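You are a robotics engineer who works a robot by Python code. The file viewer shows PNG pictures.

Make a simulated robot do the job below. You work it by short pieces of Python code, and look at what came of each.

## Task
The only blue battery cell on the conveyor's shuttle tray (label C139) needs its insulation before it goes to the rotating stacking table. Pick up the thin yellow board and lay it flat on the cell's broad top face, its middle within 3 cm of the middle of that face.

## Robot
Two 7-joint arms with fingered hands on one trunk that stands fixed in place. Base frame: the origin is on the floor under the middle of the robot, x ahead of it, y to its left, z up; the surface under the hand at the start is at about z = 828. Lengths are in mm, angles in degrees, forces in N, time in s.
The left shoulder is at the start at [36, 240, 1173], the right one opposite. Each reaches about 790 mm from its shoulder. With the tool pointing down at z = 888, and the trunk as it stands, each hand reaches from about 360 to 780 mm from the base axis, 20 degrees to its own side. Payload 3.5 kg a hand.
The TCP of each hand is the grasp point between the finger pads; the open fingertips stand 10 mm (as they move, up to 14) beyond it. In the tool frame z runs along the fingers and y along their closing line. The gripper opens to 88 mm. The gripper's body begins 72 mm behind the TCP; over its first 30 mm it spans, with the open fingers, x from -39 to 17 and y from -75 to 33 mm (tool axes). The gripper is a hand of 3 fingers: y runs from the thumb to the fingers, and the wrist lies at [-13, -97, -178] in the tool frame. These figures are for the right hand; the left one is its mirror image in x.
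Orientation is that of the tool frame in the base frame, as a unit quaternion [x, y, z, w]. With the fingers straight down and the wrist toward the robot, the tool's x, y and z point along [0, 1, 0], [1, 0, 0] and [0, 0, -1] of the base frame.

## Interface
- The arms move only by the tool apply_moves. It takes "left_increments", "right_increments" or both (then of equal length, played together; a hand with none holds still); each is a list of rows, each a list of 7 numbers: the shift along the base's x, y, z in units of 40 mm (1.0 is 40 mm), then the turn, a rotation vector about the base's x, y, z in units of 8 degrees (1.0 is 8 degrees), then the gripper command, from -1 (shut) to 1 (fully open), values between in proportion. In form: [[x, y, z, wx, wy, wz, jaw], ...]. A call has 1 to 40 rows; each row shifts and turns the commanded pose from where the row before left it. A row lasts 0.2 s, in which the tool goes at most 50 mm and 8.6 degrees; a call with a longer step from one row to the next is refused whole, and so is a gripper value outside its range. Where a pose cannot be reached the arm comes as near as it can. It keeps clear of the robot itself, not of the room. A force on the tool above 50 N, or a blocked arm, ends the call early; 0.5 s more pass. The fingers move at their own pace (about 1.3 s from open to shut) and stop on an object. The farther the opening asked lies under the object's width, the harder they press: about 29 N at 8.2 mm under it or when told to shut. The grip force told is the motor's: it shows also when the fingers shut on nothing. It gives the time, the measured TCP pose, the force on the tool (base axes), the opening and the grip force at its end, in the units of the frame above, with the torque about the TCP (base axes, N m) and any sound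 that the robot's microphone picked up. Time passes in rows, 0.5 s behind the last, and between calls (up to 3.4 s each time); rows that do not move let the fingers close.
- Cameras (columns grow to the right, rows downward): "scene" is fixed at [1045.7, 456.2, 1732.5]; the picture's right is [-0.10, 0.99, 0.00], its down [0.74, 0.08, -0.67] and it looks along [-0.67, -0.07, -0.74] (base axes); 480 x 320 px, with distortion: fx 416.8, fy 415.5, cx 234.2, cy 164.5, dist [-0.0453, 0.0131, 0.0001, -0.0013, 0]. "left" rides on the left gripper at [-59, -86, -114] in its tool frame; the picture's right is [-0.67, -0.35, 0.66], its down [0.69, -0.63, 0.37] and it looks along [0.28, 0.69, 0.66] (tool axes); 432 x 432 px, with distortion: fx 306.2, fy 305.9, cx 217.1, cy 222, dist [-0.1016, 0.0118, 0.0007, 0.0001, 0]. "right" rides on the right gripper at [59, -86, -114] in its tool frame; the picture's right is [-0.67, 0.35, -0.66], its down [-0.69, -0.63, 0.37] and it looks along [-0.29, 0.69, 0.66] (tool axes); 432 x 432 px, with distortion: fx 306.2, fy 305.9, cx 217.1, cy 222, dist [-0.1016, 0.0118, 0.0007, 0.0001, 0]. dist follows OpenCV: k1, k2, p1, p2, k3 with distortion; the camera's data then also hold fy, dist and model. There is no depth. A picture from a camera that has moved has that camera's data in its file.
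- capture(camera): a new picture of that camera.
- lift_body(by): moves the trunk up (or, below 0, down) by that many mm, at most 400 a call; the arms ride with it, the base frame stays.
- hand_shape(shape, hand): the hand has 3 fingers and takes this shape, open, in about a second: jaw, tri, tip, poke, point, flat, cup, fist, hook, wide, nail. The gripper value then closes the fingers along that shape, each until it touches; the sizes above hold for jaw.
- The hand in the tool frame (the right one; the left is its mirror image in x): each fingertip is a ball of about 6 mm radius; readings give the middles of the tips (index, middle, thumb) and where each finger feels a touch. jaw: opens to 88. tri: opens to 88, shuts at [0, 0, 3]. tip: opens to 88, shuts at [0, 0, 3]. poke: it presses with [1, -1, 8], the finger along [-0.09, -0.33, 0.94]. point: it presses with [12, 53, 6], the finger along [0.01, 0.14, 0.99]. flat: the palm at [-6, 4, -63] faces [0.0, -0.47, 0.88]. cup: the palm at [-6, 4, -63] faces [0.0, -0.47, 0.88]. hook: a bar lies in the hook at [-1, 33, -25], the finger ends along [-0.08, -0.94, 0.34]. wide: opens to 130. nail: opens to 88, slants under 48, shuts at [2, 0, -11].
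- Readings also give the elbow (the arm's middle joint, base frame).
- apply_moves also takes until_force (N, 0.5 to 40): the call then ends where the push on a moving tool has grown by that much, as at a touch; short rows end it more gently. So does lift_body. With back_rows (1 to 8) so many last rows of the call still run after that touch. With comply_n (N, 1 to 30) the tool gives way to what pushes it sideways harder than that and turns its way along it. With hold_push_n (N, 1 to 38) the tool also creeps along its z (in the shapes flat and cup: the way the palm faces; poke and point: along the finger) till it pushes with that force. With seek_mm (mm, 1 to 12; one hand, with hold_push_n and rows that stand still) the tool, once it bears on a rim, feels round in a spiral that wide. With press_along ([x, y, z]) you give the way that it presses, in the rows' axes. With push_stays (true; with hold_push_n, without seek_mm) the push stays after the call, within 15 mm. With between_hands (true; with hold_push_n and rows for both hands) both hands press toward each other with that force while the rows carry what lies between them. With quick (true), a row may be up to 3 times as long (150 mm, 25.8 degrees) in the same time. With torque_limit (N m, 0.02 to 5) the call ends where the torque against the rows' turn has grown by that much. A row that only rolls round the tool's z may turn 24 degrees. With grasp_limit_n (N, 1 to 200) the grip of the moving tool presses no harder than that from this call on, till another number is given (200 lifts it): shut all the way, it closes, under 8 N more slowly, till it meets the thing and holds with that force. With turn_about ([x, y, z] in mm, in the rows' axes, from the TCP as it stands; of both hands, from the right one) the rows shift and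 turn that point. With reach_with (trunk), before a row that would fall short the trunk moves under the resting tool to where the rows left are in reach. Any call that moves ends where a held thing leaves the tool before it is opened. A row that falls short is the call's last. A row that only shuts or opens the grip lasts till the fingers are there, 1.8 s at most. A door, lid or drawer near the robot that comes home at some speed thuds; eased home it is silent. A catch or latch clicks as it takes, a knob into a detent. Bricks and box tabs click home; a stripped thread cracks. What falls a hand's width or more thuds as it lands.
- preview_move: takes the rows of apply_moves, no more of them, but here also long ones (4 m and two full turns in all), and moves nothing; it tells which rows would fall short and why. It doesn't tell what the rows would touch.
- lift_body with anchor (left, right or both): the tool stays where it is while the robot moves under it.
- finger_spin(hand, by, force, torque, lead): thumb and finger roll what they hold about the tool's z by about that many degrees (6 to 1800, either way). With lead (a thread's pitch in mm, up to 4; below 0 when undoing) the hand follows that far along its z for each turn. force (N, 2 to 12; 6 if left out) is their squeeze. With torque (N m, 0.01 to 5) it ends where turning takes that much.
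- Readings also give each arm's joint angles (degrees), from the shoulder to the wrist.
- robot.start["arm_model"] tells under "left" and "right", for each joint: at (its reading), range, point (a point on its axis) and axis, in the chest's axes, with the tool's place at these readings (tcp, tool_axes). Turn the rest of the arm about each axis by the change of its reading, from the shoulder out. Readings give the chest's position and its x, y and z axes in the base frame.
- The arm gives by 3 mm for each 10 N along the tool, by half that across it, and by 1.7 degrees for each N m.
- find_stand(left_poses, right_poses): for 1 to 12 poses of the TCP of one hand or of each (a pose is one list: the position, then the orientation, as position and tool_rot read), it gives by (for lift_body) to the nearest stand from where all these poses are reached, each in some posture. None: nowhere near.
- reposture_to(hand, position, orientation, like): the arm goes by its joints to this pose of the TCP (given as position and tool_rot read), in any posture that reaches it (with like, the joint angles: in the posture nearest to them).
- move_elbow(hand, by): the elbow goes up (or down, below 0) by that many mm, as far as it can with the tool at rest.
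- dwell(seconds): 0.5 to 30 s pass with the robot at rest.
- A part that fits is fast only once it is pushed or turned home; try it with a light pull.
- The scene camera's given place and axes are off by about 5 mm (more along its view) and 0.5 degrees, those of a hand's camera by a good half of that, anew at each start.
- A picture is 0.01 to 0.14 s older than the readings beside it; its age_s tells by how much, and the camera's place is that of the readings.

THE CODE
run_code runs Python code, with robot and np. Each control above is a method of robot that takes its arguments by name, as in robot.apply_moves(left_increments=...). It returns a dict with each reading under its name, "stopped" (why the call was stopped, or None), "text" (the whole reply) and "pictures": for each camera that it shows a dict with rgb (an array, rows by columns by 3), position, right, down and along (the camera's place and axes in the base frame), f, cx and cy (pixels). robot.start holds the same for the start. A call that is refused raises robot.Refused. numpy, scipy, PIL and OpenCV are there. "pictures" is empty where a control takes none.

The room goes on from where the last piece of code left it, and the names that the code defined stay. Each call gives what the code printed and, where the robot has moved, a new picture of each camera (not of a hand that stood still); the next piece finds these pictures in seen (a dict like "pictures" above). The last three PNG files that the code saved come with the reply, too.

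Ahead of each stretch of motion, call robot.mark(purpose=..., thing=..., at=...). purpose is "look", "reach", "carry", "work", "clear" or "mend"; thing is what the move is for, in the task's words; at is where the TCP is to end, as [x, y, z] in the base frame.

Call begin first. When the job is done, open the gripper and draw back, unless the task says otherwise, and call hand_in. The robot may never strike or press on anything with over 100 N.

Request:
begin()

```text
The code runs in /workdir/runs/start0.
time: 0.0
left_position: [341.6, 445.0, 1177.1]
left_tool_rot: [0.707, 0.707, 0.0, 0.0]
left_ft_force: [0.3, -0.8, 0.0]
left_torque: [-0.04, -0.01, 0.01]
left_width: 87.9
left_grip_force: 0.1
left_shape: jaw
left_fingertips: [[-6.0, 49.2, 1.9], [9.7, 50.5, 3.1], [0.4, -50.4, 1.3]]
left_joint angles: [-23.1, 88.6, 66.5, 118.3, 129.3, -107.7, 57.4]
left_elbow: [20.4, 539.3, 1197.7]
right_position: [465.7, 39.8, 1175.7]
right_tool_rot: [0.708, 0.707, -0.001, 0.0]
right_ft_force: [1.3, 0.2, -0.7]
right_torque: [-0.01, 0.02, 0.01]
right_width: 87.5
right_grip_force: 0.0
right_shape: jaw
right_fingertips: [[5.2, 49.4, 1.4], [-9.0, 50.0, 3.2], [0.6, -49.9, 1.6]]
right_joint angles: [132.9, 38.8, -91.4, 98.6, -116.0, 90.7, -118.1]
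right_elbow: [298.4, -253.1, 1388.8]
trunk travel left (down, up): [-250.0, 205.0]
chest position: [7.0, 2.1, 1174.4]
chest axes: [[0.9935, -0.0004, -0.1137], [0.0002, 1.0, -0.0018], [0.1137, 0.0017, 0.9935]]
at 0 s; pictures: scene, right, left
```

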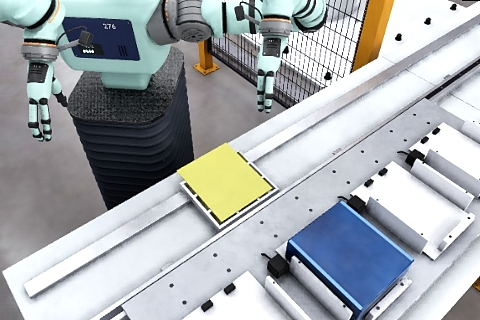

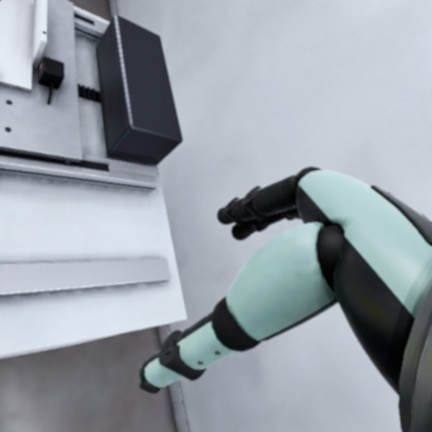

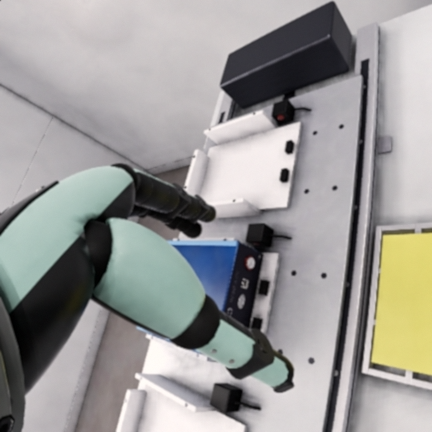

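```python
from PIL import Image
import cv2
print(robot.start.keys())
P=robot.start['pictures']
for k,v in P.items():
    print(k,{a:(b if a!='rgb' else b.shape) for a,b in v.items()})
    im=Image.fromarray(v['rgb']); im=im.resize((im.width*3,im.height*3),Image.LANCZOS); im.save(f'{k}0.png')
print(robot.start['arm_model'])
```

```text
dict_keys(['stopped', 'text', 'time', 'left_position', 'left_tool_rot', 'left_ft_force', 'left_torque', 'left_width', 'left_grip_force', 'left_shape', 'left_fingertips', 'left_joint angles', 'left_elbow', 'right_position', 'right_tool_rot', 'right_ft_force', 'right_torque', 'right_width', 'right_grip_force', 'right_shape', 'right_fingertips', 'right_joint angles', 'right_elbow', 'trunk travel left (down, up)', 'chest position', 'chest axes', 'pictures', 'arm_model'])
scene {'position': array([1045.7,  456.2, 1732.5]), 'right': array([-0.105 ,  0.9945,  0.    ]), 'down': array([ 0.7358,  0.0777, -0.6728]), 'along': array([-0.669 , -0.0706, -0.7399]), 'f': 416.8, 'cx': 234.2, 'cy': 164.5, 'fy': 415.5, 'dist': array([-0.0453,  0.0131,  0.0001, -0.0013,  0.    ]), 'model': 'radial', 'age_s': 0.101, 'rgb': (320, 480, 3)}
right {'position': array([ 380.6,   98. , 1289.7]), 'right': array([ 0.35  , -0.6694,  0.6554]), 'down': array([-0.6299, -0.686 , -0.3642]), 'along': array([ 0.6934, -0.2854, -0.6617]), 'f': 306.2, 'cx': 217.1, 'cy': 222.0, 'fy': 305.9, 'dist': array([-1.016e-01,  1.180e-02,  7.000e-04,  1.000e-04,  0.000e+00]), 'model': 'radial', 'age_s': 0.026, 'rgb': (432, 432, 3)}
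left {'position': array([ 256. ,  386.8, 1291. ]), 'right': array([-0.3492, -0.6699, -0.6552]), 'down': array([-0.6288,  0.6859, -0.3662]), 'along': array([ 0.6948,  0.2841, -0.6607]), 'f': 306.2, 'cx': 217.1, 'cy': 222.0, 'fy': 305.9, 'dist': array([-1.016e-01,  1.180e-02,  7.000e-04,  1.000e-04,  0.000e+00]), 'model': 'radial', 'age_s': 0.042, 'rgb': (432, 432, 3)}
{'left': {'at': [-23.09, 88.62, 66.52, 118.3, 129.29, -107.73, 57.43], 'range': [[-66.0, 170.0], [-23.0, 147.0], [-147.0, 147.0], [2.0, 144.0], [-164.0, 164.0], [-164.0, 164.0], [-172.0, 172.0]], 'point': [[37.5, 170.9, 1.3], [29.6, 237.9, 2.9], [18.4, 327.5, 3.1], [12.4, 539.2, 23.8], [81.2, 529.6, 90.0], [213.5, 453.2, 210.1], [251.5, 453.3, 170.3]], 'axis': [[0.0008, -0.9548, -0.2972], [0.9206, 0.1167, -0.3726], [0.1251, -0.9921, -0.0018], [0.6971, 0.0892, -0.7114], [-0.6809, 0.3932, -0.6179], [-0.8733, -0.4656, -0.1433], [-0.6902, -0.0025, 0.7236]], 'slides': [False, False, False, False, False, False, False], 'tcp': [330.3, 441.1, 44.6], 'tool_axes': [[0.0001, 1.0, 0.0035], [0.9933, -0.0005, 0.1157], [0.1157, 0.0034, -0.9933]]}, 'right': {'at': [132.9, 38.77, -91.39, 98.64, -116.02, 90.74, -118.13], 'range': [[-66.0, 170.0], [-23.0, 147.0], [-147.0, 147.0], [2.0, 144.0], [-164.0, 164.0], [-164.0, 164.0], [-172.0, 172.0]], 'point': [[37.5, -175.1, 0.7], [52.1, -232.6, 32.6], [113.5, -247.6, 97.1], [265.0, -254.8, 246.3], [302.2, -166.6, 252.1], [337.3, 22.2, 221.6], [375.1, 22.3, 181.8]], 'axis': [[-0.0004, -0.9559, 0.2938], [0.6822, -0.2151, -0.6988], [0.6797, -0.1655, 0.7145], [-0.6755, 0.2384, 0.6978], [0.1805, 0.971, -0.157], [-0.2094, 0.4106, -0.8874], [0.6887, 0.0024, -0.725]], 'slides': [False, False, False, False, False, False, False], 'tcp': [453.7, 35.4, 56.0], 'tool_axes': [[-0.0006, 1.0, 0.0027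], [0.9935, 0.0003, 0.1137], [0.1137, 0.0028, -0.9935]]}}
at 0 s; pictures: scene0.png, right0.png, left0.png
```

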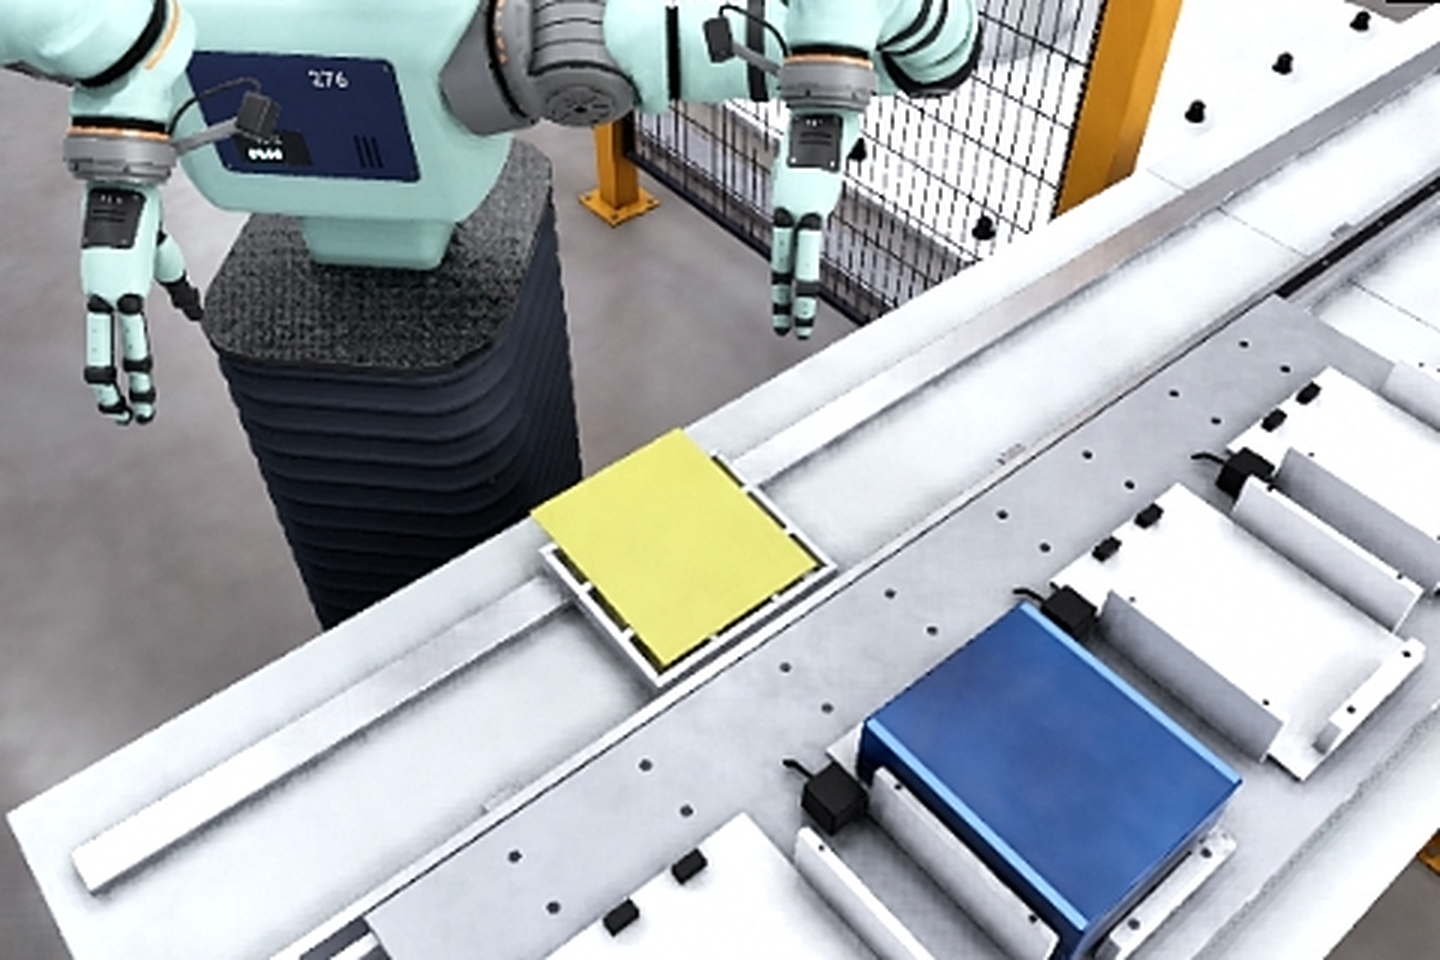

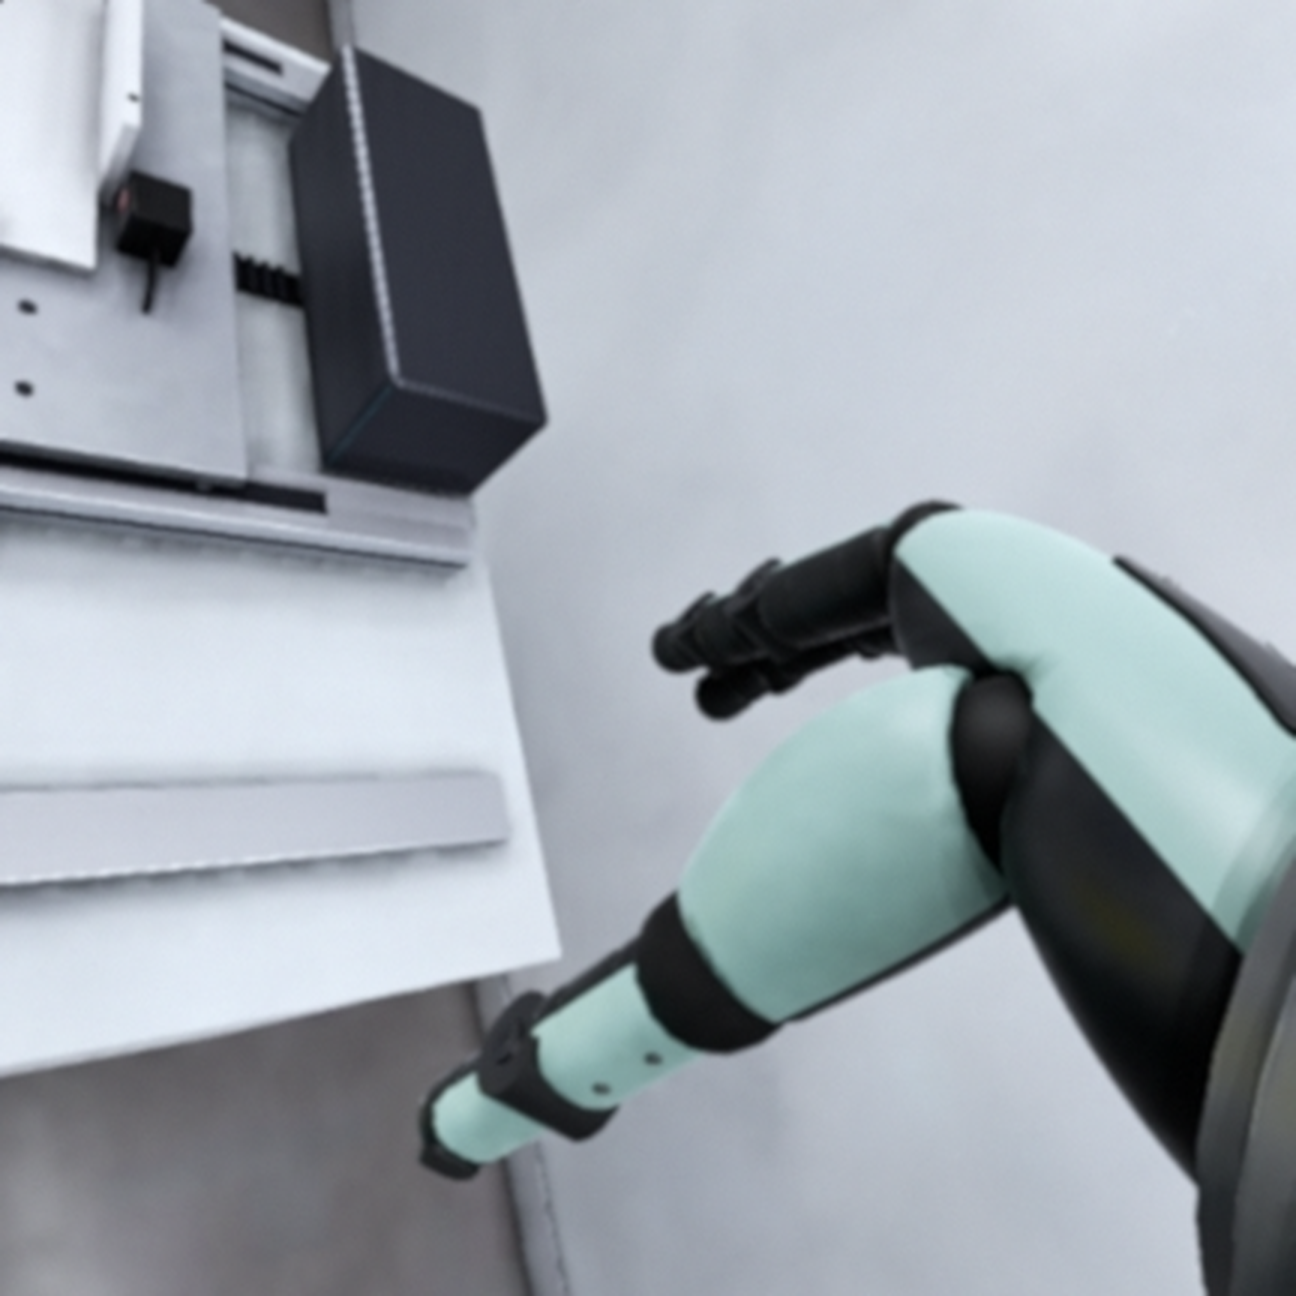

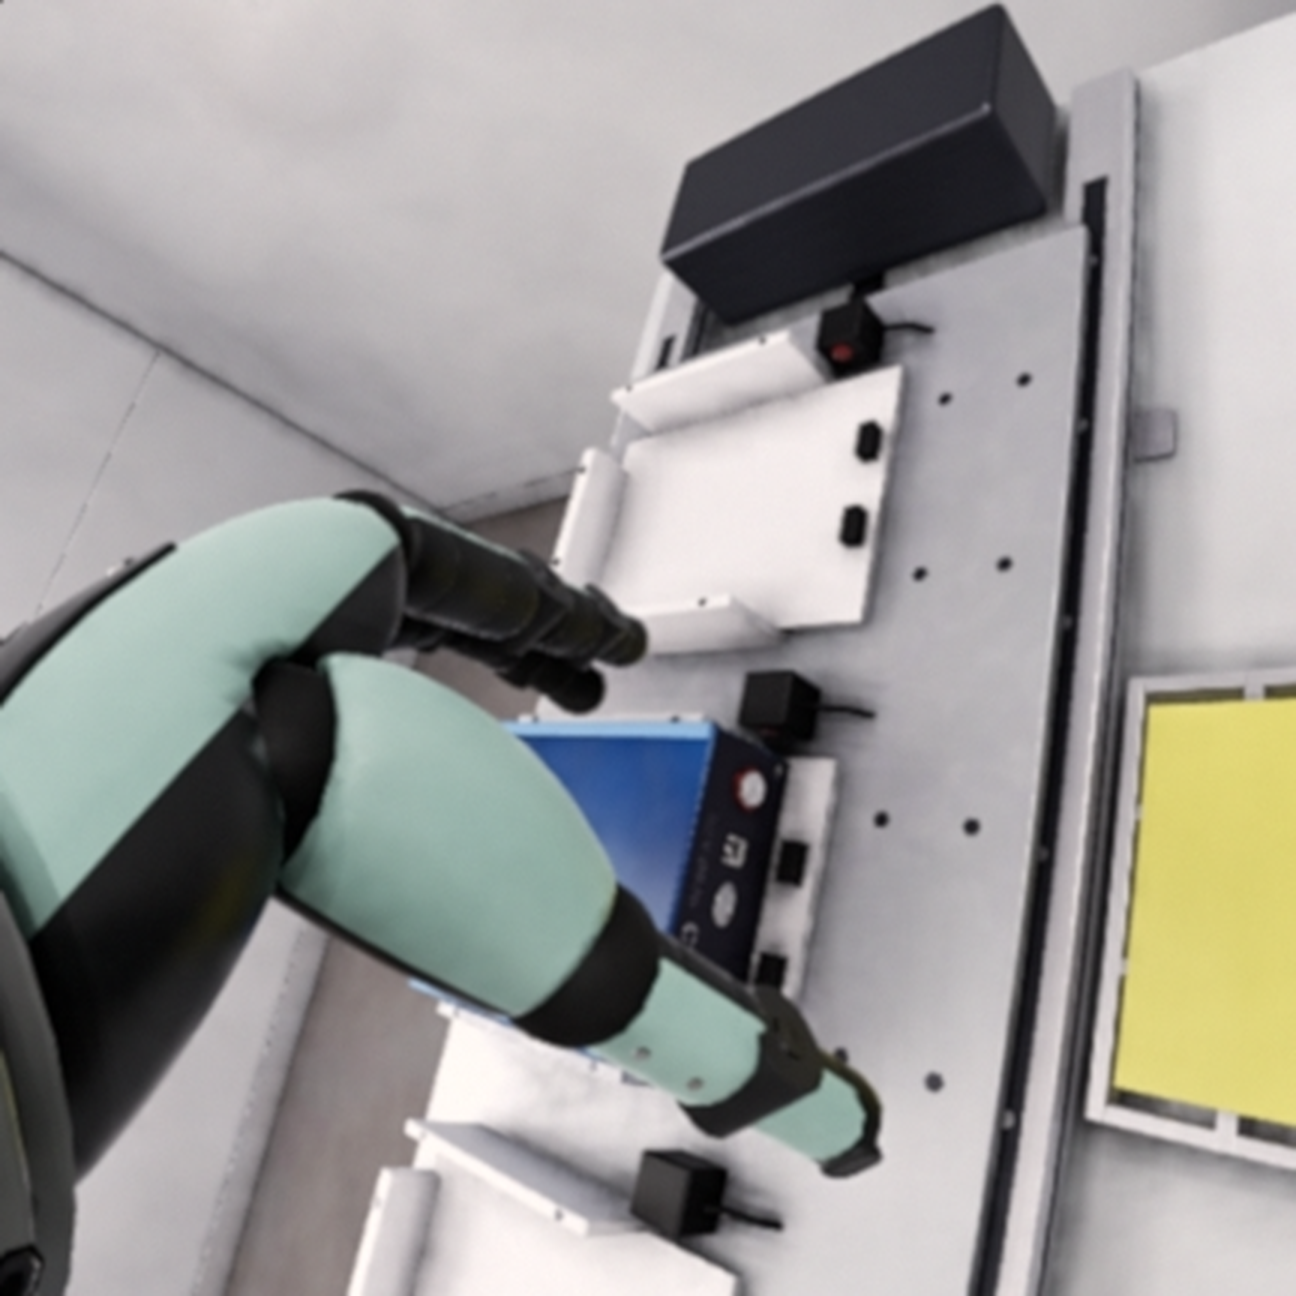

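```python
def cap(cam,n=6):
    ims=[]
    for i in range(n):
        r=robot.capture(camera=cam); p=r['pictures'][cam]; ims.append(p['rgb'].astype(float))
    p=dict(p); p['rgb']=np.clip(np.mean(ims,0),0,255).astype(np.uint8); return p
S0=cap('scene'); L0=cap('left'); R0=cap('right')
def crop(p,box,s,name,grid=10):
    x0,y0,x1,y1=box
    im=cv2.resize(p['rgb'][y0:y1,x0:x1],None,fx=s,fy=s,interpolation=cv2.INTER_CUBIC).copy()
    if grid:
        for x in range((x0//grid+1)*grid,x1,grid):
            X=int((x-x0+.5)*s); cv2.line(im,(X,0),(X,8),(255,0,0),1); cv2.putText(im,str(x),(X-12,20),0,0.4,(255,0,0),1)
        for y in range((y0//grid+1)*grid,y1,grid):
            Y=int((y-y0+.5)*s); cv2.line(im,(0,Y),(8,Y),(255,0,0),1); cv2.putText(im,str(y),(10,Y+4),0,0.4,(255,0,0),1)
    Image.fromarray(im).save(name)
crop(S0,(165,130,290,240),10,'a.png')
crop(S0,(270,185,430,320),8,'b.png')
crop(L0,(340,200,432,410),6,'c.png')
```

```text
at 0 s; pictures: a.png, b.png, c.png
```

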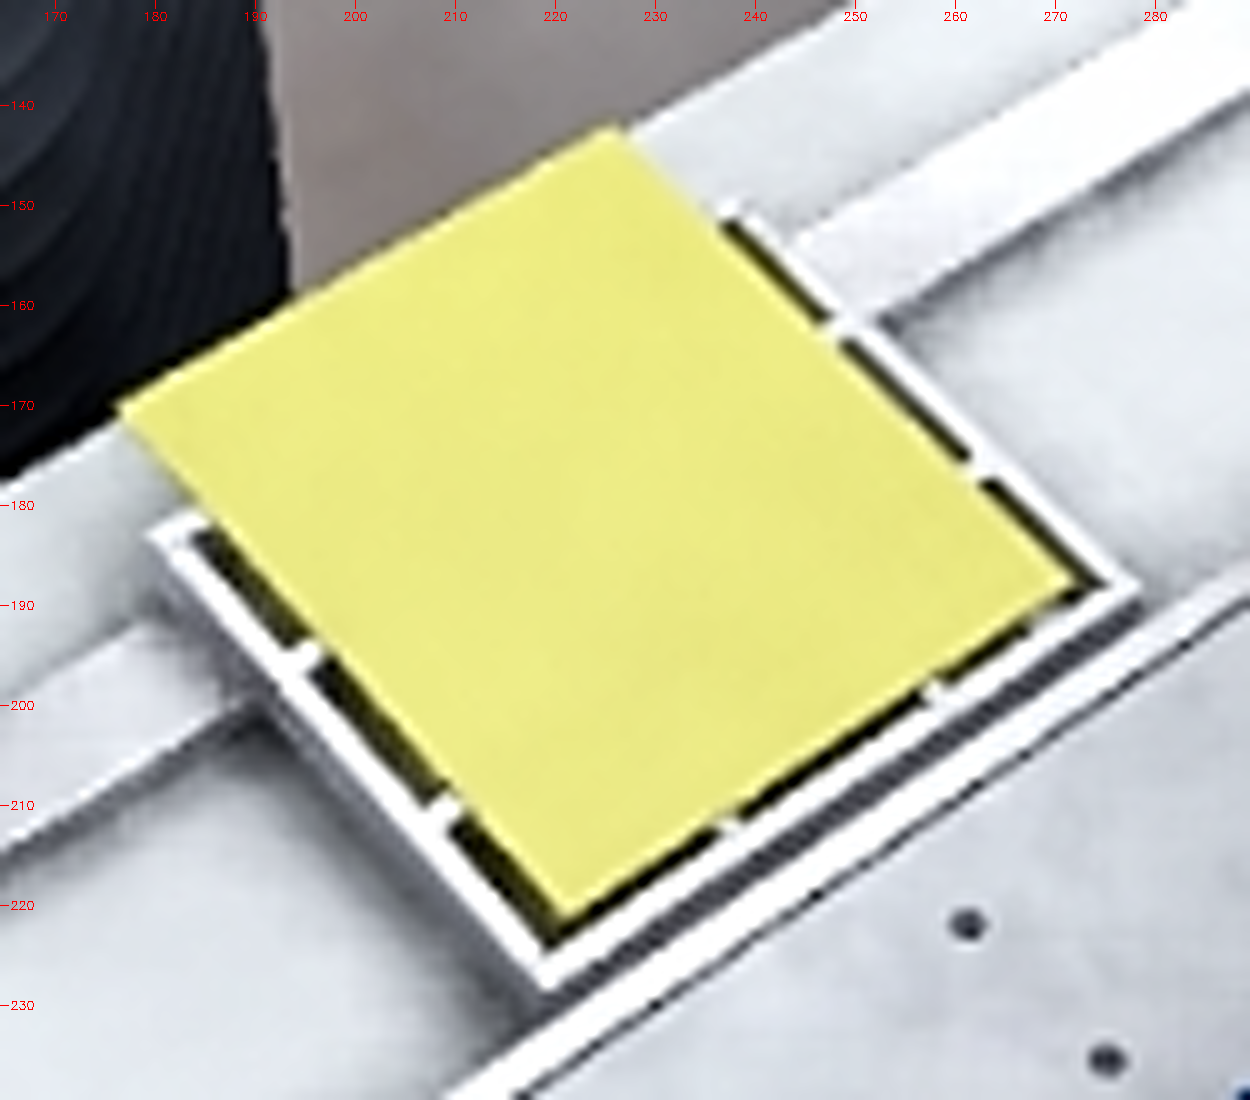

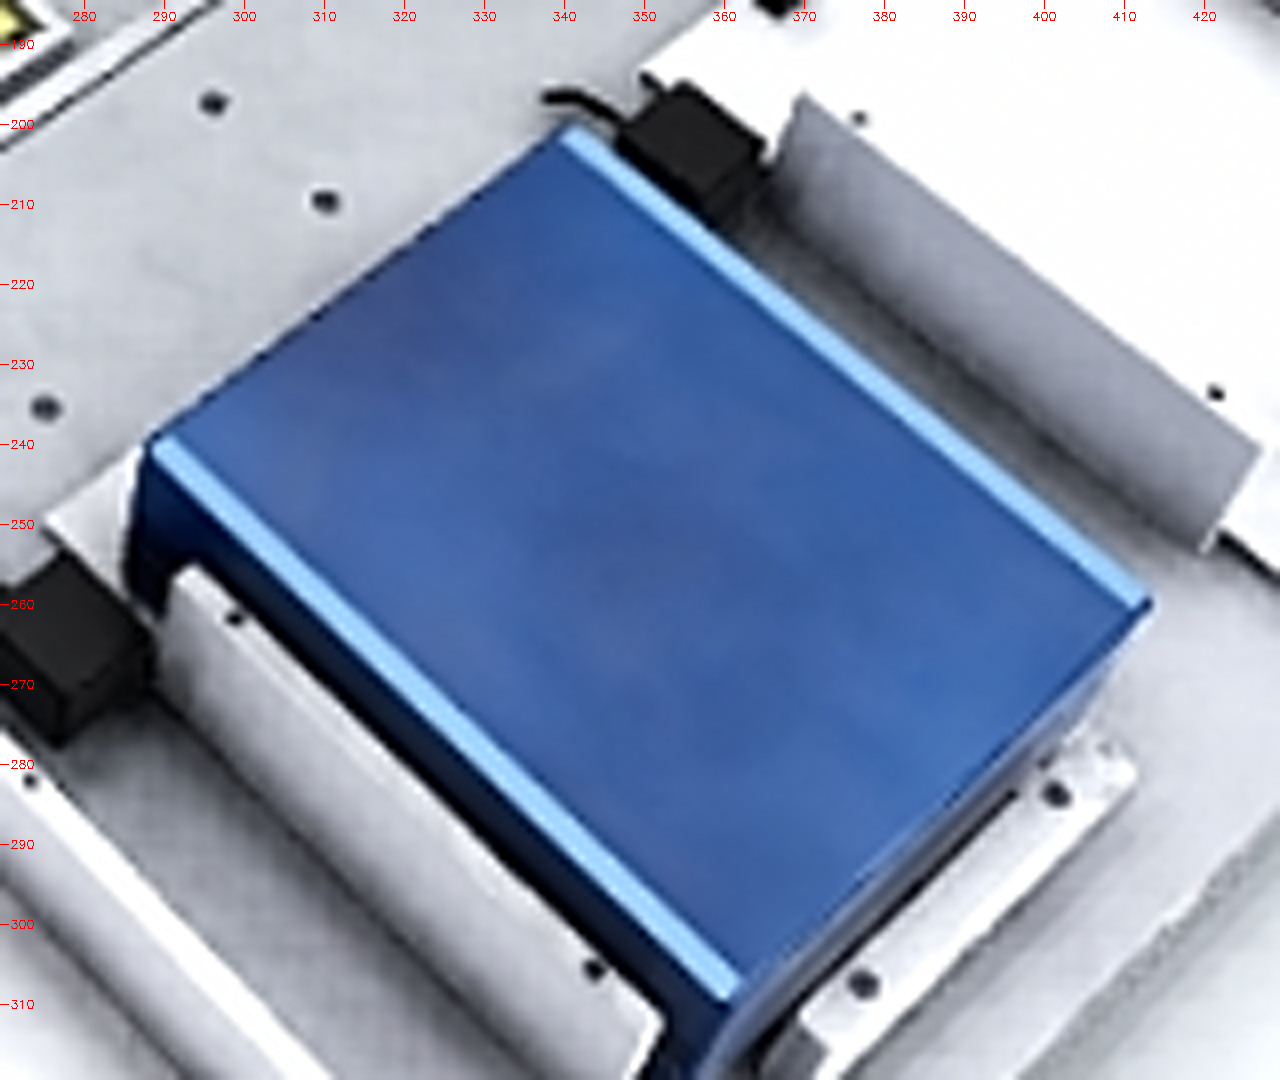

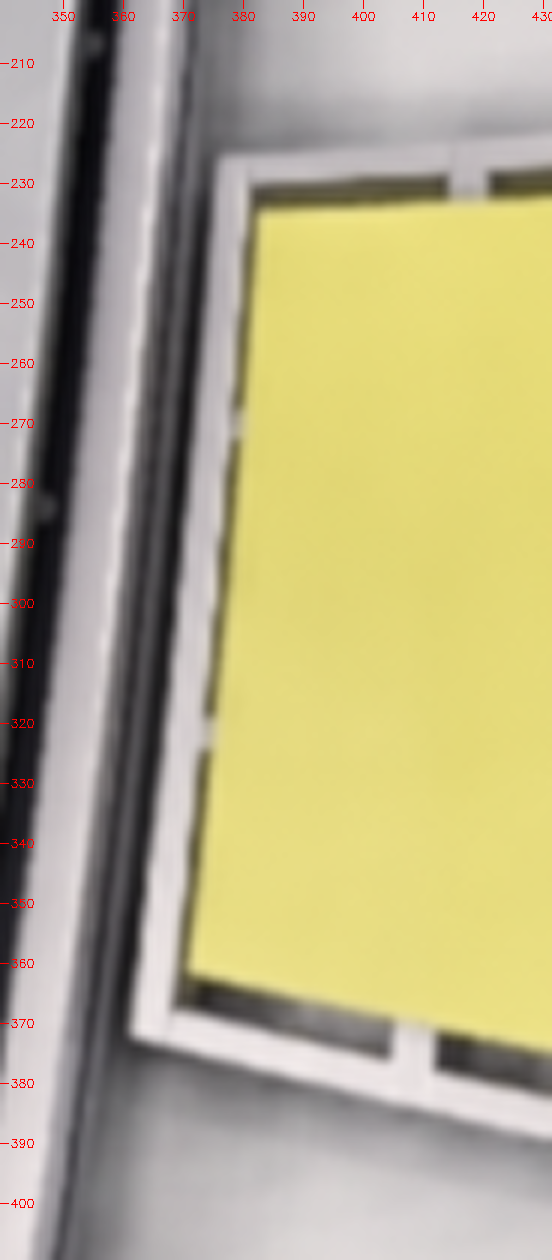

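```python
def Kof(p): return np.array([[p['f'],0,p['cx']],[0,p['fy'],p['cy']],[0,0,1.]])
def Rof(p): return np.array([p['right'],p['down'],p['along']]).T
def ray(p,uv):
    n=cv2.undistortPointsIter(np.array([[uv]],float),Kof(p),np.array(p['dist']),None,None,(3,100,1e-9))[0,0]
    d=Rof(p)@np.array([n[0],n[1],1]); return np.array(p['position'],float),d/np.linalg.norm(d)
def onz(p,uv,z):
    o,d=ray(p,uv); return o+d*(z-o[2])/d[2]
def tri(*obs):
    A=np.zeros((3,3));b=np.zeros(3);rs=[]
    for p,uv in obs:
        o,d=ray(p,uv);M=np.eye(3)-np.outer(d,d);A+=M;b+=M@o;rs.append((o,M))
    x=np.linalg.solve(A,b);return x,[round(float(np.linalg.norm(M@(x-o))),1) for o,M in rs]
def proj(p,X):
    X=np.atleast_2d(np.array(X,float)); c=(X-p['position'])@Rof(p)
    return cv2.projectPoints(c,np.zeros(3),np.zeros(3),Kof(p),np.array(p['dist']))[0][:,0]
np.set_printoptions(precision=1,suppress=True)
print('C',tri((S0,(272.5,187.5)),(L0,(382.3,234.5))))
print('D',tri((S0,(220.5,221.5)),(L0,(370.5,361.5))))
print("C'",tri((S0,(278.8,188.2)),(L0,(375.8,225.3))))
print("D'",tri((S0,(219.2,228.7)),(L0,(361,372))))
print('cell',tri((S0,(340.5,199.8)),(L0,(238,240))))
print('hole',tri((S0,(296,197.3)),(L0,(323.5,275.3))))
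print('hole',tri((S0,(310,209.5)),(L0,(293.5,272.8))))
print('hole',tri((S0,(261.2,222)),(L0,(311,360.3))))
print('bench corner',tri((S0,(2.3,271)),(R0,(186,319))))
print('rail end',tri((S0,(24,283.5)),(R0,(169,279.5))),tri((S0,(30,297)),(R0,(166,257))))
crop(L0,(120,215,300,390),7,'a.png')
crop(R0,(100,130,220,350),6,'b.png')
crop(S0,(0,230,150,320),9,'c.png')
```

```text
C (array([408.8, 424.6, 962.9]), [56.7, 56.7])
D (array([371.2, 422.4, 790.3]), [78.2, 78.2])
C' (array([417.5, 431. , 974.8]), [64.8, 64.8])
D' (array([377.4, 431.9, 783.2]), [93.1, 93.1])
cell (array([ 502. ,  559.5, 1021.9]), [65.3, 65.3])
hole (array([426.3, 494.6, 938.5]), [44.9, 44.9])
hole (array([459.3, 526.9, 934.1]), [46.1, 46.1])
hole (array([399.1, 508.2, 832.5]), [51.8, 51.8])
bench corner (array([ 631.5, -144.9,  826.5]), [3.4, 3.4])
rail end (array([661.8, -71.5, 839.6]), [2.5, 2.5]) (array([692.2, -43.3, 840.5]), [2.1, 2.1])
at 0 s; pictures: a.png, b.png, c.png
```

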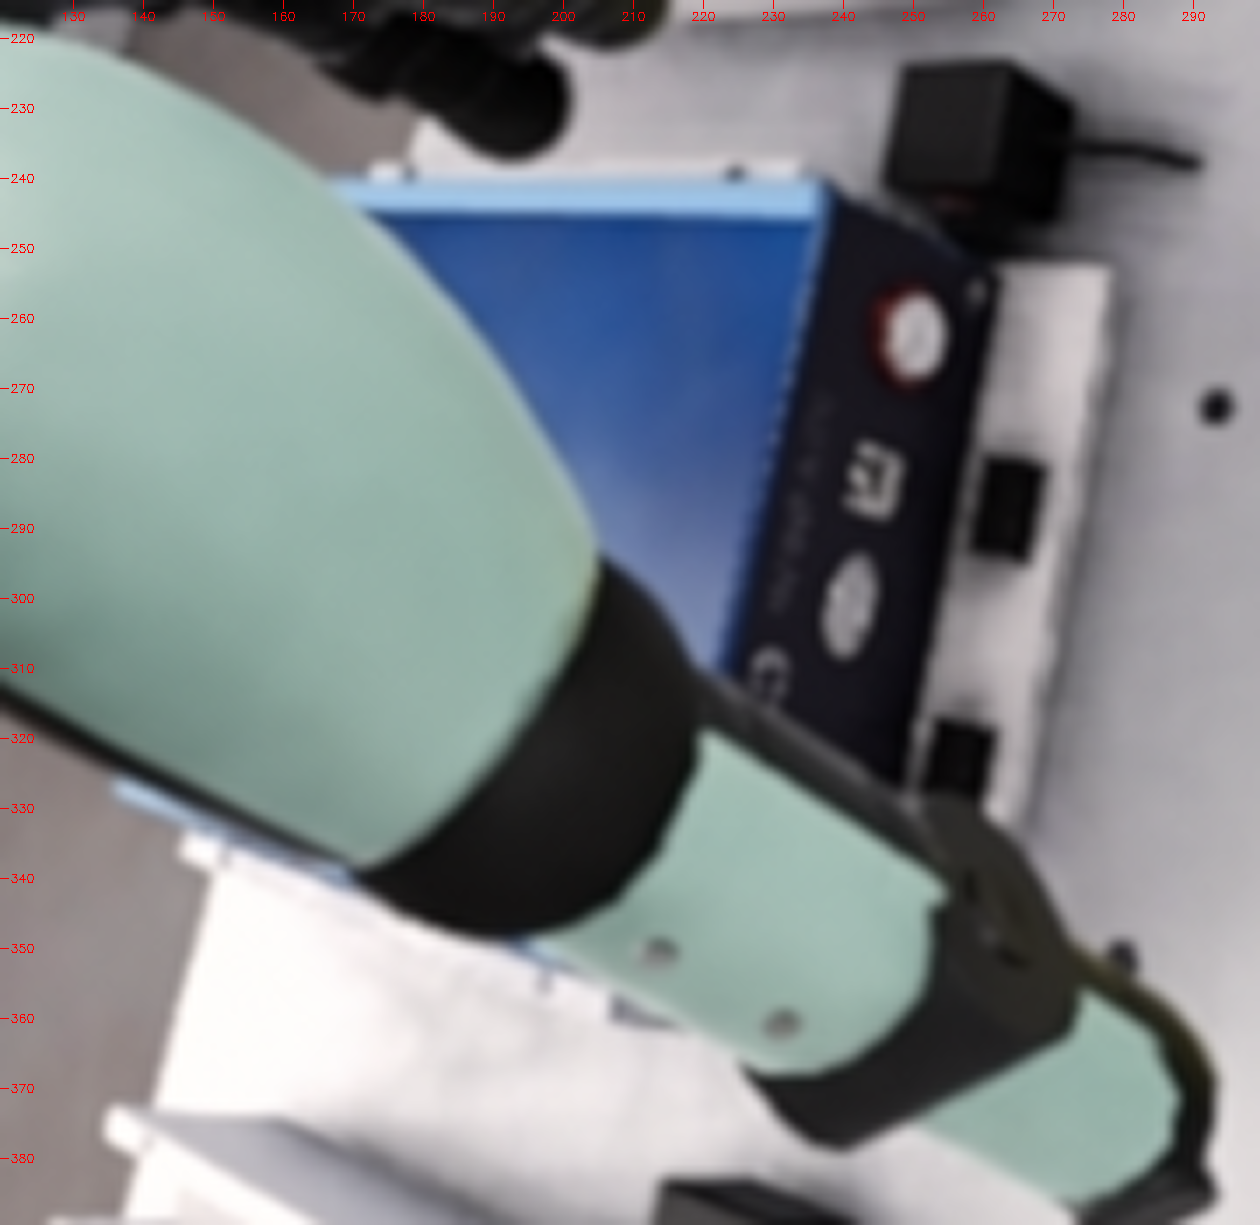

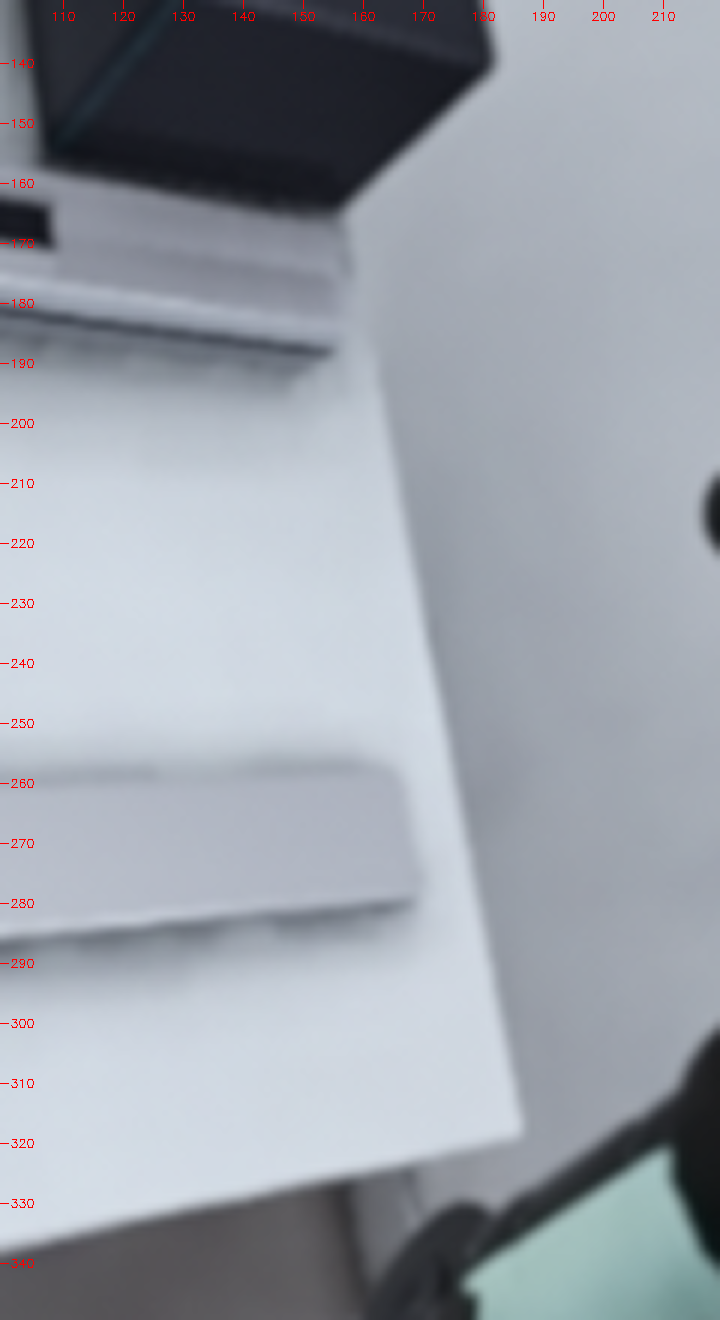

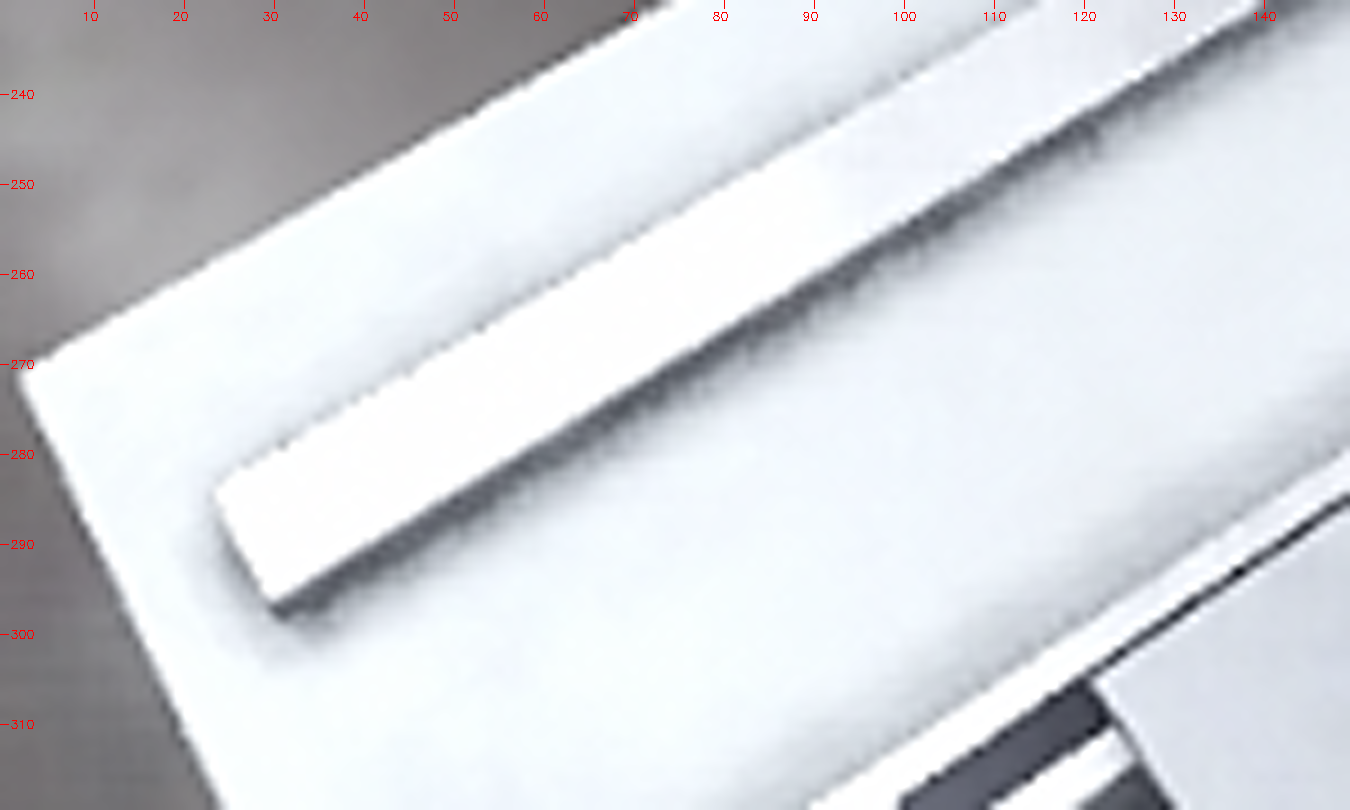

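```python
print('C',tri((S0,(272.5,187.5)),(L0,(370.5,361.5))))
print('D',tri((S0,(220.5,221.5)),(L0,(382.3,234.5))))
print("C'",tri((S0,(278.8,188.2)),(L0,(361,372))))
print("D'",tri((S0,(219.2,228.7)),(L0,(375.8,225.3))))
print('cell near -y',tri((S0,(287.8,240)),(L0,(238,240))))
print('cell far +y',tri((S0,(413.5,259.8)),(L0,(135.5,327.5))))
print('hole',tri((S0,(261.2,222)),(L0,(323.5,275.3))))
print('hole',tri((S0,(275.2,235.5)),(L0,(293.5,272.8))))
print('hole',tri((S0,(296,197.3)),(L0,(311,360.3))))
print('hole',tri((S0,(310,209.5)),(L0,(280,351))))
```

```text
C (array([332.1, 482.8, 862.4]), [1.6, 1.6])
D (array([453.1, 360.5, 858.8]), [1.5, 1.5])
C' (array([329.2, 500.7, 858.4]), [0.8, 0.8])
D' (array([472. , 358.3, 854.5]), [0.3, 0.3])
cell near -y (array([550.7, 518.8, 953. ]), [2.3, 2.3])
cell far +y (array([573.1, 785.1, 950.6]), [3.2, 3.2])
hole (array([455.7, 460.6, 875.9]), [0.4, 0.4])
hole (array([491.1, 496. , 875.1]), [1.1, 1.1])
hole (array([371.6, 544.3, 878.1]), [1.6, 1.6])
hole (array([407.2, 579.2, 877.5]), [2.4, 2.4])
at 0 s; pictures: none, as the robot has not moved
```

```python
for z in (858,861,864):
    B=[onz(S0,uv,z) for uv in [(176,170.3),(225.7,141.7),(272.5,187.5),(220.5,221.5)]]
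    print(z,np.array(B),[round(np.linalg.norm(B[i]-B[(i+1)%4]),1) for i in range(4)],np.mean(B,0))
B=[onz(S0,uv,860.5) for uv in [(176,170.3),(225.7,141.7),(272.5,187.5),(220.5,221.5)]]
F=[onz(S0,uv,857) for uv in [(179,183),(238,149),(278.8,188.2),(219.2,228.7)]]
print('frame',np.array(F),[round(np.linalg.norm(F[i]-F[(i+1)%4]),1) for i in range(4)])
Ce=[onz(S0,uv,952) for uv in [(287.8,240),(340.5,199.8),(413.5,259.8),(360.5,311)]]
print('cell',np.array(Ce),[round(np.linalg.norm(Ce[i]-Ce[(i+1)%4]),1) for i in range(4)],np.mean(Ce,0))
u=(B[3]-B[0]+B[2]-B[1]);u/=np.linalg.norm(u); v=np.cross([0,0,1],u)
print('u',u*100,np.degrees(np.arctan2(u[1],u[0])))
uc=(Ce[3]-Ce[0]+Ce[2]-Ce[1]);print(np.degrees(np.arctan2(uc[1],uc[0])))
def uvz(X): X=np.array(X); return np.array([X@u,X@v,X[...,2]]).T
print('board',uvz(B));print('frame',uvz(F));print('cell',uvz(Ce))
print('bench edge',uvz([onz(S0,uv,828) for uv in [(2.3,271),(72,230),(165,178),(249,130)]]))
print('rail',uvz([onz(S0,uv,840) for uv in [(24,283.5),(30,297),(180,191),(189,199),(243,153.5),(251,161)]]))
print('L board',uvz([onz(L0,uv,860.5) for uv in [(370.5,361.5),(382.3,234.5)]]))
```

```text
858 [[294.  212.9 858. ]
 [165.9 337.8 858. ]
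 [327.9 484.5 858. ]
 [452.5 358.9 858. ]] [np.float64(178.9), np.float64(218.6), np.float64(177.0), np.float64(215.5)] [310.1 348.5 858. ]
861 [[296.6 213.8 861. ]
 [168.9 338.2 861. ]
 [330.4 484.4 861. ]
 [454.6 359.2 861. ]] [np.float64(178.3), np.float64(217.8), np.float64(176.4), np.float64(214.7)] [312.6 348.9 861. ]
864 [[299.2 214.6 864. ]
 [171.9 338.7 864. ]
 [332.8 484.3 864. ]
 [456.6 359.5 864. ]] [np.float64(177.7), np.float64(217.1), np.float64(175.7), np.float64(214.0)] [315.1 349.3 864. ]
frame [[338.  230.  857. ]
 [191.5 377.3 857. ]
 [327.8 501.6 857. ]
 [473.7 358.3 857. ]] [np.float64(207.7), np.float64(184.5), np.float64(204.5), np.float64(186.7)]
cell [[549.3 521.2 952. ]
 [425.9 642.9 952. ]
 [571.8 787.6 952. ]
 [695.8 664.8 952. ]] [np.float64(173.4), np.float64(205.5), np.float64(174.6), np.float64(205.1)] [560.7 654.1 952. ]
u [73.9 67.4  0. ] 42.39461419373091
44.59598631911445
board [[362.8 -41.9 860.5]
 [352.4 136.2 860.5]
 [570.3 135.3 860.5]
 [577.6 -41.  860.5]]
frame [[404.7 -58.  857. ]
 [395.8 149.5 857. ]
 [580.3 149.5 857. ]
 [591.4 -54.8 857. ]]
cell [[757.1  14.6 952. ]
 [748.  187.7 952. ]
 [953.3 196.2 952. ]
 [962.1  21.8 952. ]]
bench edge [[ 366.8 -535.3  828. ]
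 [ 354.2 -353.1  828. ]
 [ 342.7  -70.2  828. ]
 [ 326.   245.4  828. ]]
rail [[ 438.9 -501.1  840. ]
 [ 480.1 -500.6  840. ]
 [ 417.7  -64.7  840. ]
 [ 455.7  -59.6  840. ]
 [ 406.3  160.3  840. ]
 [ 444.4  160.7  840. ]]
L board [[570.4 131.4 860.5]
 [578.  -37.5 860.5]]
at 0 s; pictures: none, as the robot has not moved
```

```python
from scipy.spatial.transform import Rotation as Rot
from scipy.optimize import least_squares
print('post base',onz(S0,(206,68),0),'fence foot',onz(S0,(285,106),30),onz(S0,(213,55),30))
for z in (850,900,950,1000): print(z,[onz(S0,uv,z) for uv in [(68,106),(80,119),(145,124),(163,115),(184,62),(175,47)]])
AM=robot.start['arm_model']['left']
CP=np.array(robot.start['chest position']);CA=np.array(robot.start['chest axes']).T
rng=np.array(AM['range'])
def fk(q,dz=0,CP=CP,CA=CA):
    pts=np.array(AM['point'],float);ax=np.array(AM['axis'],float);ax/=np.linalg.norm(ax,axis=1)[:,None]
    R=np.eye(3);t=np.zeros(3);out=[]
    for i in range(7):
        out.append(R@pts[i]+t)
        Ri=Rot.from_rotvec(ax[i]*np.radians(q[i]-AM['at'][i])).as_matrix()
        t=R@(pts[i]-Ri@pts[i])+t;R=R@Ri
    p=R@np.array(AM['tcp'])+t;T=R@np.array(AM['tool_axes']).T
    o=CP+[0,0,dz]
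    return CA@p+o,CA@T,np.array(out)@CA.T+o
q0=np.array(robot.start['left_joint angles']);print(fk(q0))
def ori(yaw,pitch):
    a,b=np.radians([yaw,pitch]);h=np.array([np.cos(a),np.sin(a),0]);z=h*np.cos(b)-np.array([0,0,1])*np.sin(b);y=-h*np.sin(b)-np.array([0,0,1])*np.cos(b)
    return np.array([np.cross(y,z),y,z]).T
def pose(p,R): return list(map(float,p))+list(map(float,Rot.from_matrix(R).as_quat()))
u=np.array([np.cos(np.radians(45)),np.sin(np.radians(45)),0]);v=np.cross([0,0,1],u)
print('board',uvz(B));print('frame',uvz(F));print('cell',uvz(Ce))
print('bench edge',uvz([onz(S0,uv,828) for uv in [(2.3,271),(72,230),(165,178),(249,130)]]))
mid=(B[0]+B[1])/2; G=mid+u*15; cc=np.mean(Ce,0); Pl=cc-u*(108-15+18)
print(G,Pl)
for yaw in (45,30,15,0,-20):
  for pitch in (0,15,30):
    r=robot.find_stand(left_poses=[pose(G,ori(yaw,pitch)),pose(Pl,ori(yaw+2,pitch))])
    print(yaw,pitch,r['text'][:200])
```

```text
post base [-1429.3    -7.4     0. ] fence foot [-1028.    561.6    30. ] [-1553.9    26.7    30. ]
850 [array([  44.5, -201.9,  850. ]), array([ 103.3, -138.9,  850. ]), array([105.4,  74.8, 850. ]), array([ 57.2, 121.8, 850. ]), array([-244.7,  133.2,  850. ]), array([-341.9,   79.3,  850. ])]
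900 [array([ 101.3, -164.6,  900. ]), array([ 156.7, -105.2,  900. ]), array([158.7,  96.4, 900. ]), array([113.2, 140.7, 900. ]), array([-171.5,  151.5,  900. ]), array([-263.3,  100.7,  900. ])]
950 [array([ 158. , -127.3,  950. ]), array([210.1, -71.4, 950. ]), array([211.9, 118. , 950. ]), array([169.2, 159.7, 950. ]), array([-98.4, 169.8, 950. ]), array([-184.7,  122. ,  950. ])]
1000 [array([ 214.7,  -90. , 1000. ]), array([ 263.5,  -37.7, 1000. ]), array([ 265.2,  139.6, 1000. ]), array([ 225.2,  178.6, 1000. ]), array([ -25.3,  188.1, 1000. ]), array([-106.1,  143.4, 1000. ])]
(array([ 340.3,  443.1, 1180.2]), array([[ 0.,  1.,  0.],
       [ 1., -0.,  0.],
       [ 0.,  0., -1.]]), array([[  44.4,  173. , 1171.1],
       [  36.8,  240. , 1173.5],
       [  25.7,  329.6, 1174.8],
       [  22.1,  541.3, 1195.6],
       [  98. ,  531.9, 1253.5],
       [ 243.1,  455.7, 1357.9],
       [ 276.3,  455.7, 1314. ]]))
board [[360.5 -58.4 860.5]
 [358.2 120.  860.5]
 [575.9 109.2 860.5]
 [575.1 -67.2 860.5]]
frame [[401.7 -76.4 857. ]
 [402.2 131.4 857. ]
 [586.5 122.9 857. ]
 [588.3 -81.6 857. ]]
cell [[757.  -19.9 952. ]
 [755.8 153.5 952. ]
 [961.2 152.6 952. ]
 [962.1 -21.9 952. ]]
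bench edge [[ 342.1 -551.4  828. ]
 [ 337.7 -368.9  828. ]
 [ 339.2  -85.8  828. ]
 [ 336.8  230.3  828. ]]
[242.9 286.5 860.5] [482.2 575.7 952. ]
45 0 by: 0.0
45 15 by: 100.0
45 30 by: 100.0
30 0 by: 100.0
30 15 by: 100.0
30 30 by: 100.0
15 0 by: 100.0
15 15 by: 100.0
15 30 by: 100.0
0 0 by: 100.0
0 15 by: 100.0
0 30 by: 100.0
-20 0 by: 0.0
-20 15 by: 100.0
-20 30 by: 100.0
at 0 s; pictures: scene
```

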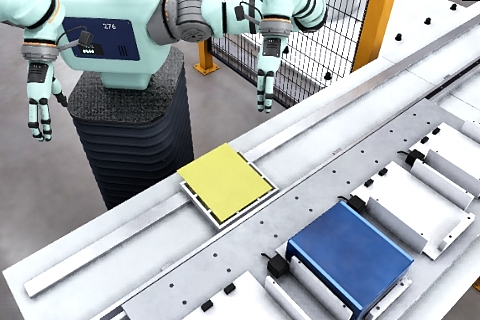

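```python
def ik(p,R,qi,dz=0,w=0.0,qref=None):
    qref=qi if qref is None else qref
    def f(q):
        a,T,_=fk(q,dz)
        return np.r_[a-p,Rot.from_matrix(T@R.T).as_rotvec()*300,w*(q-qref)]
    s=least_squares(f,np.clip(qi,rng[:,0]+3.1,rng[:,1]-3.1),bounds=(rng[:,0]+3,rng[:,1]-3),max_nfev=60)
    return s.x,np.linalg.norm(f(s.x)[:6])
rs=np.random.default_rng(0)
import time;t=time.time()
for dz in (0,100):
  for yaw,pitch in ((45,10),(20,10),(0,10)):
    print('dz',dz,yaw,pitch)
    sols=[]
    for k in range(14):
        qi=rs.uniform(rng[:,0]*.8,rng[:,1]*.8) if k else q0
        q,e=ik(G,ori(yaw,pitch),qi,dz)
        if e<1:
            _,_,J=fk(q,dz); sols.append((q,J))
    for q,J in sorted(sols,key=lambda s:np.abs(s[0]-q0).sum())[:6]: print(q.round(),'elbow',J[3].round(),'j5',J[5].round(),'j6',J[6].round())
print(time.time()-t)
```

```text
dz 0 45 10
dz 0 20 10
dz 0 0 10
dz 100 45 10
[  18.   49.  -82.  128.   40. -142.    4.] elbow [ 117.  443. 1057.] j5 [140. 166. 987.] j6 [166. 192. 947.]
[  30.   49.  -94.  128.   52. -147.   19.] elbow [ 167.  438. 1074.] j5 [140. 166. 987.] j6 [166. 192. 947.]
[-39.  -9. -20. 126. 112.  67.  39.] elbow [-143.  172. 1039.] j5 [140. 166. 987.] j6 [166. 192. 947.]
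[-41. -13. -18. 126. 114.  62.  36.] elbow [-141.  148. 1046.] j5 [140. 166. 987.] j6 [166. 192. 947.]
[  47.   46. -112.  128.   65. -147.   37.] elbow [ 236.  411. 1101.] j5 [140. 166. 987.] j6 [166. 192. 947.]
[ -13.   34.  -48.  128.    3. -116.  -45.] elbow [ -36.  390. 1021.] j5 [140. 166. 987.] j6 [166. 192. 947.]
dz 100 20 10
[-27.  40. -39. 131. 122.  78.  57.] elbow [ -98.  414. 1066.] j5 [ 98. 220. 987.] j6 [134. 233. 947.]
[-40.  18. -23. 131. 132.  59.  37.] elbow [-166.  307. 1059.] j5 [ 98. 220. 987.] j6 [134. 233. 947.]
[-41.  16. -22. 131. 133.  57.  35.] elbow [-169.  297. 1059.] j5 [ 98. 220. 987.] j6 [134. 233. 947.]
[-10.  54. -60. 132. 117.  94.  69.] elbow [ -10.  470. 1081.] j5 [ 98. 220. 987.] j6 [134. 233. 947.]
[ -6.  56. -64. 132. 117.  97.  71.] elbow [   7.  475. 1084.] j5 [ 98. 220. 987.] j6 [134. 233. 947.]
[-24.  43. -43. 131. -13. -81. -74.] elbow [ -82.  428. 1069.] j5 [ 98. 221. 987.] j6 [134. 233. 947.]
dz 100 0 10
[-22.  60. -47. 132. 128.  62.  67.] elbow [ -51.  487. 1123.] j5 [ 85. 274. 987.] j6 [122. 274. 947.]
[-36.  44. -28. 131. 142.  48.  46.] elbow [-130.  426. 1103.] j5 [ 85. 274. 987.] j6 [122. 274. 947.]
[-47. -11.   3. 130.  38. -49. 158.] elbow [-170.  166. 1064.] j5 [ 85. 274. 987.] j6 [122. 274. 947.]
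[ -6.  68. -67. 132. -18. -73. -61.] elbow [  18.  510. 1136.] j5 [ 85. 274. 987.] j6 [122. 274. 947.]
[  7.  70. -82. 133. -16. -80. -51.] elbow [  62.  514. 1143.] j5 [ 85. 274. 987.] j6 [122. 274. 947.]
[ 11.  71. -87. 133. -15. -82. -48.] elbow [  76.  514. 1145.] j5 [ 85. 274. 987.] j6 [122. 274. 947.]
7.836181879043579
at 0 s; pictures: none, as the robot has not moved
```

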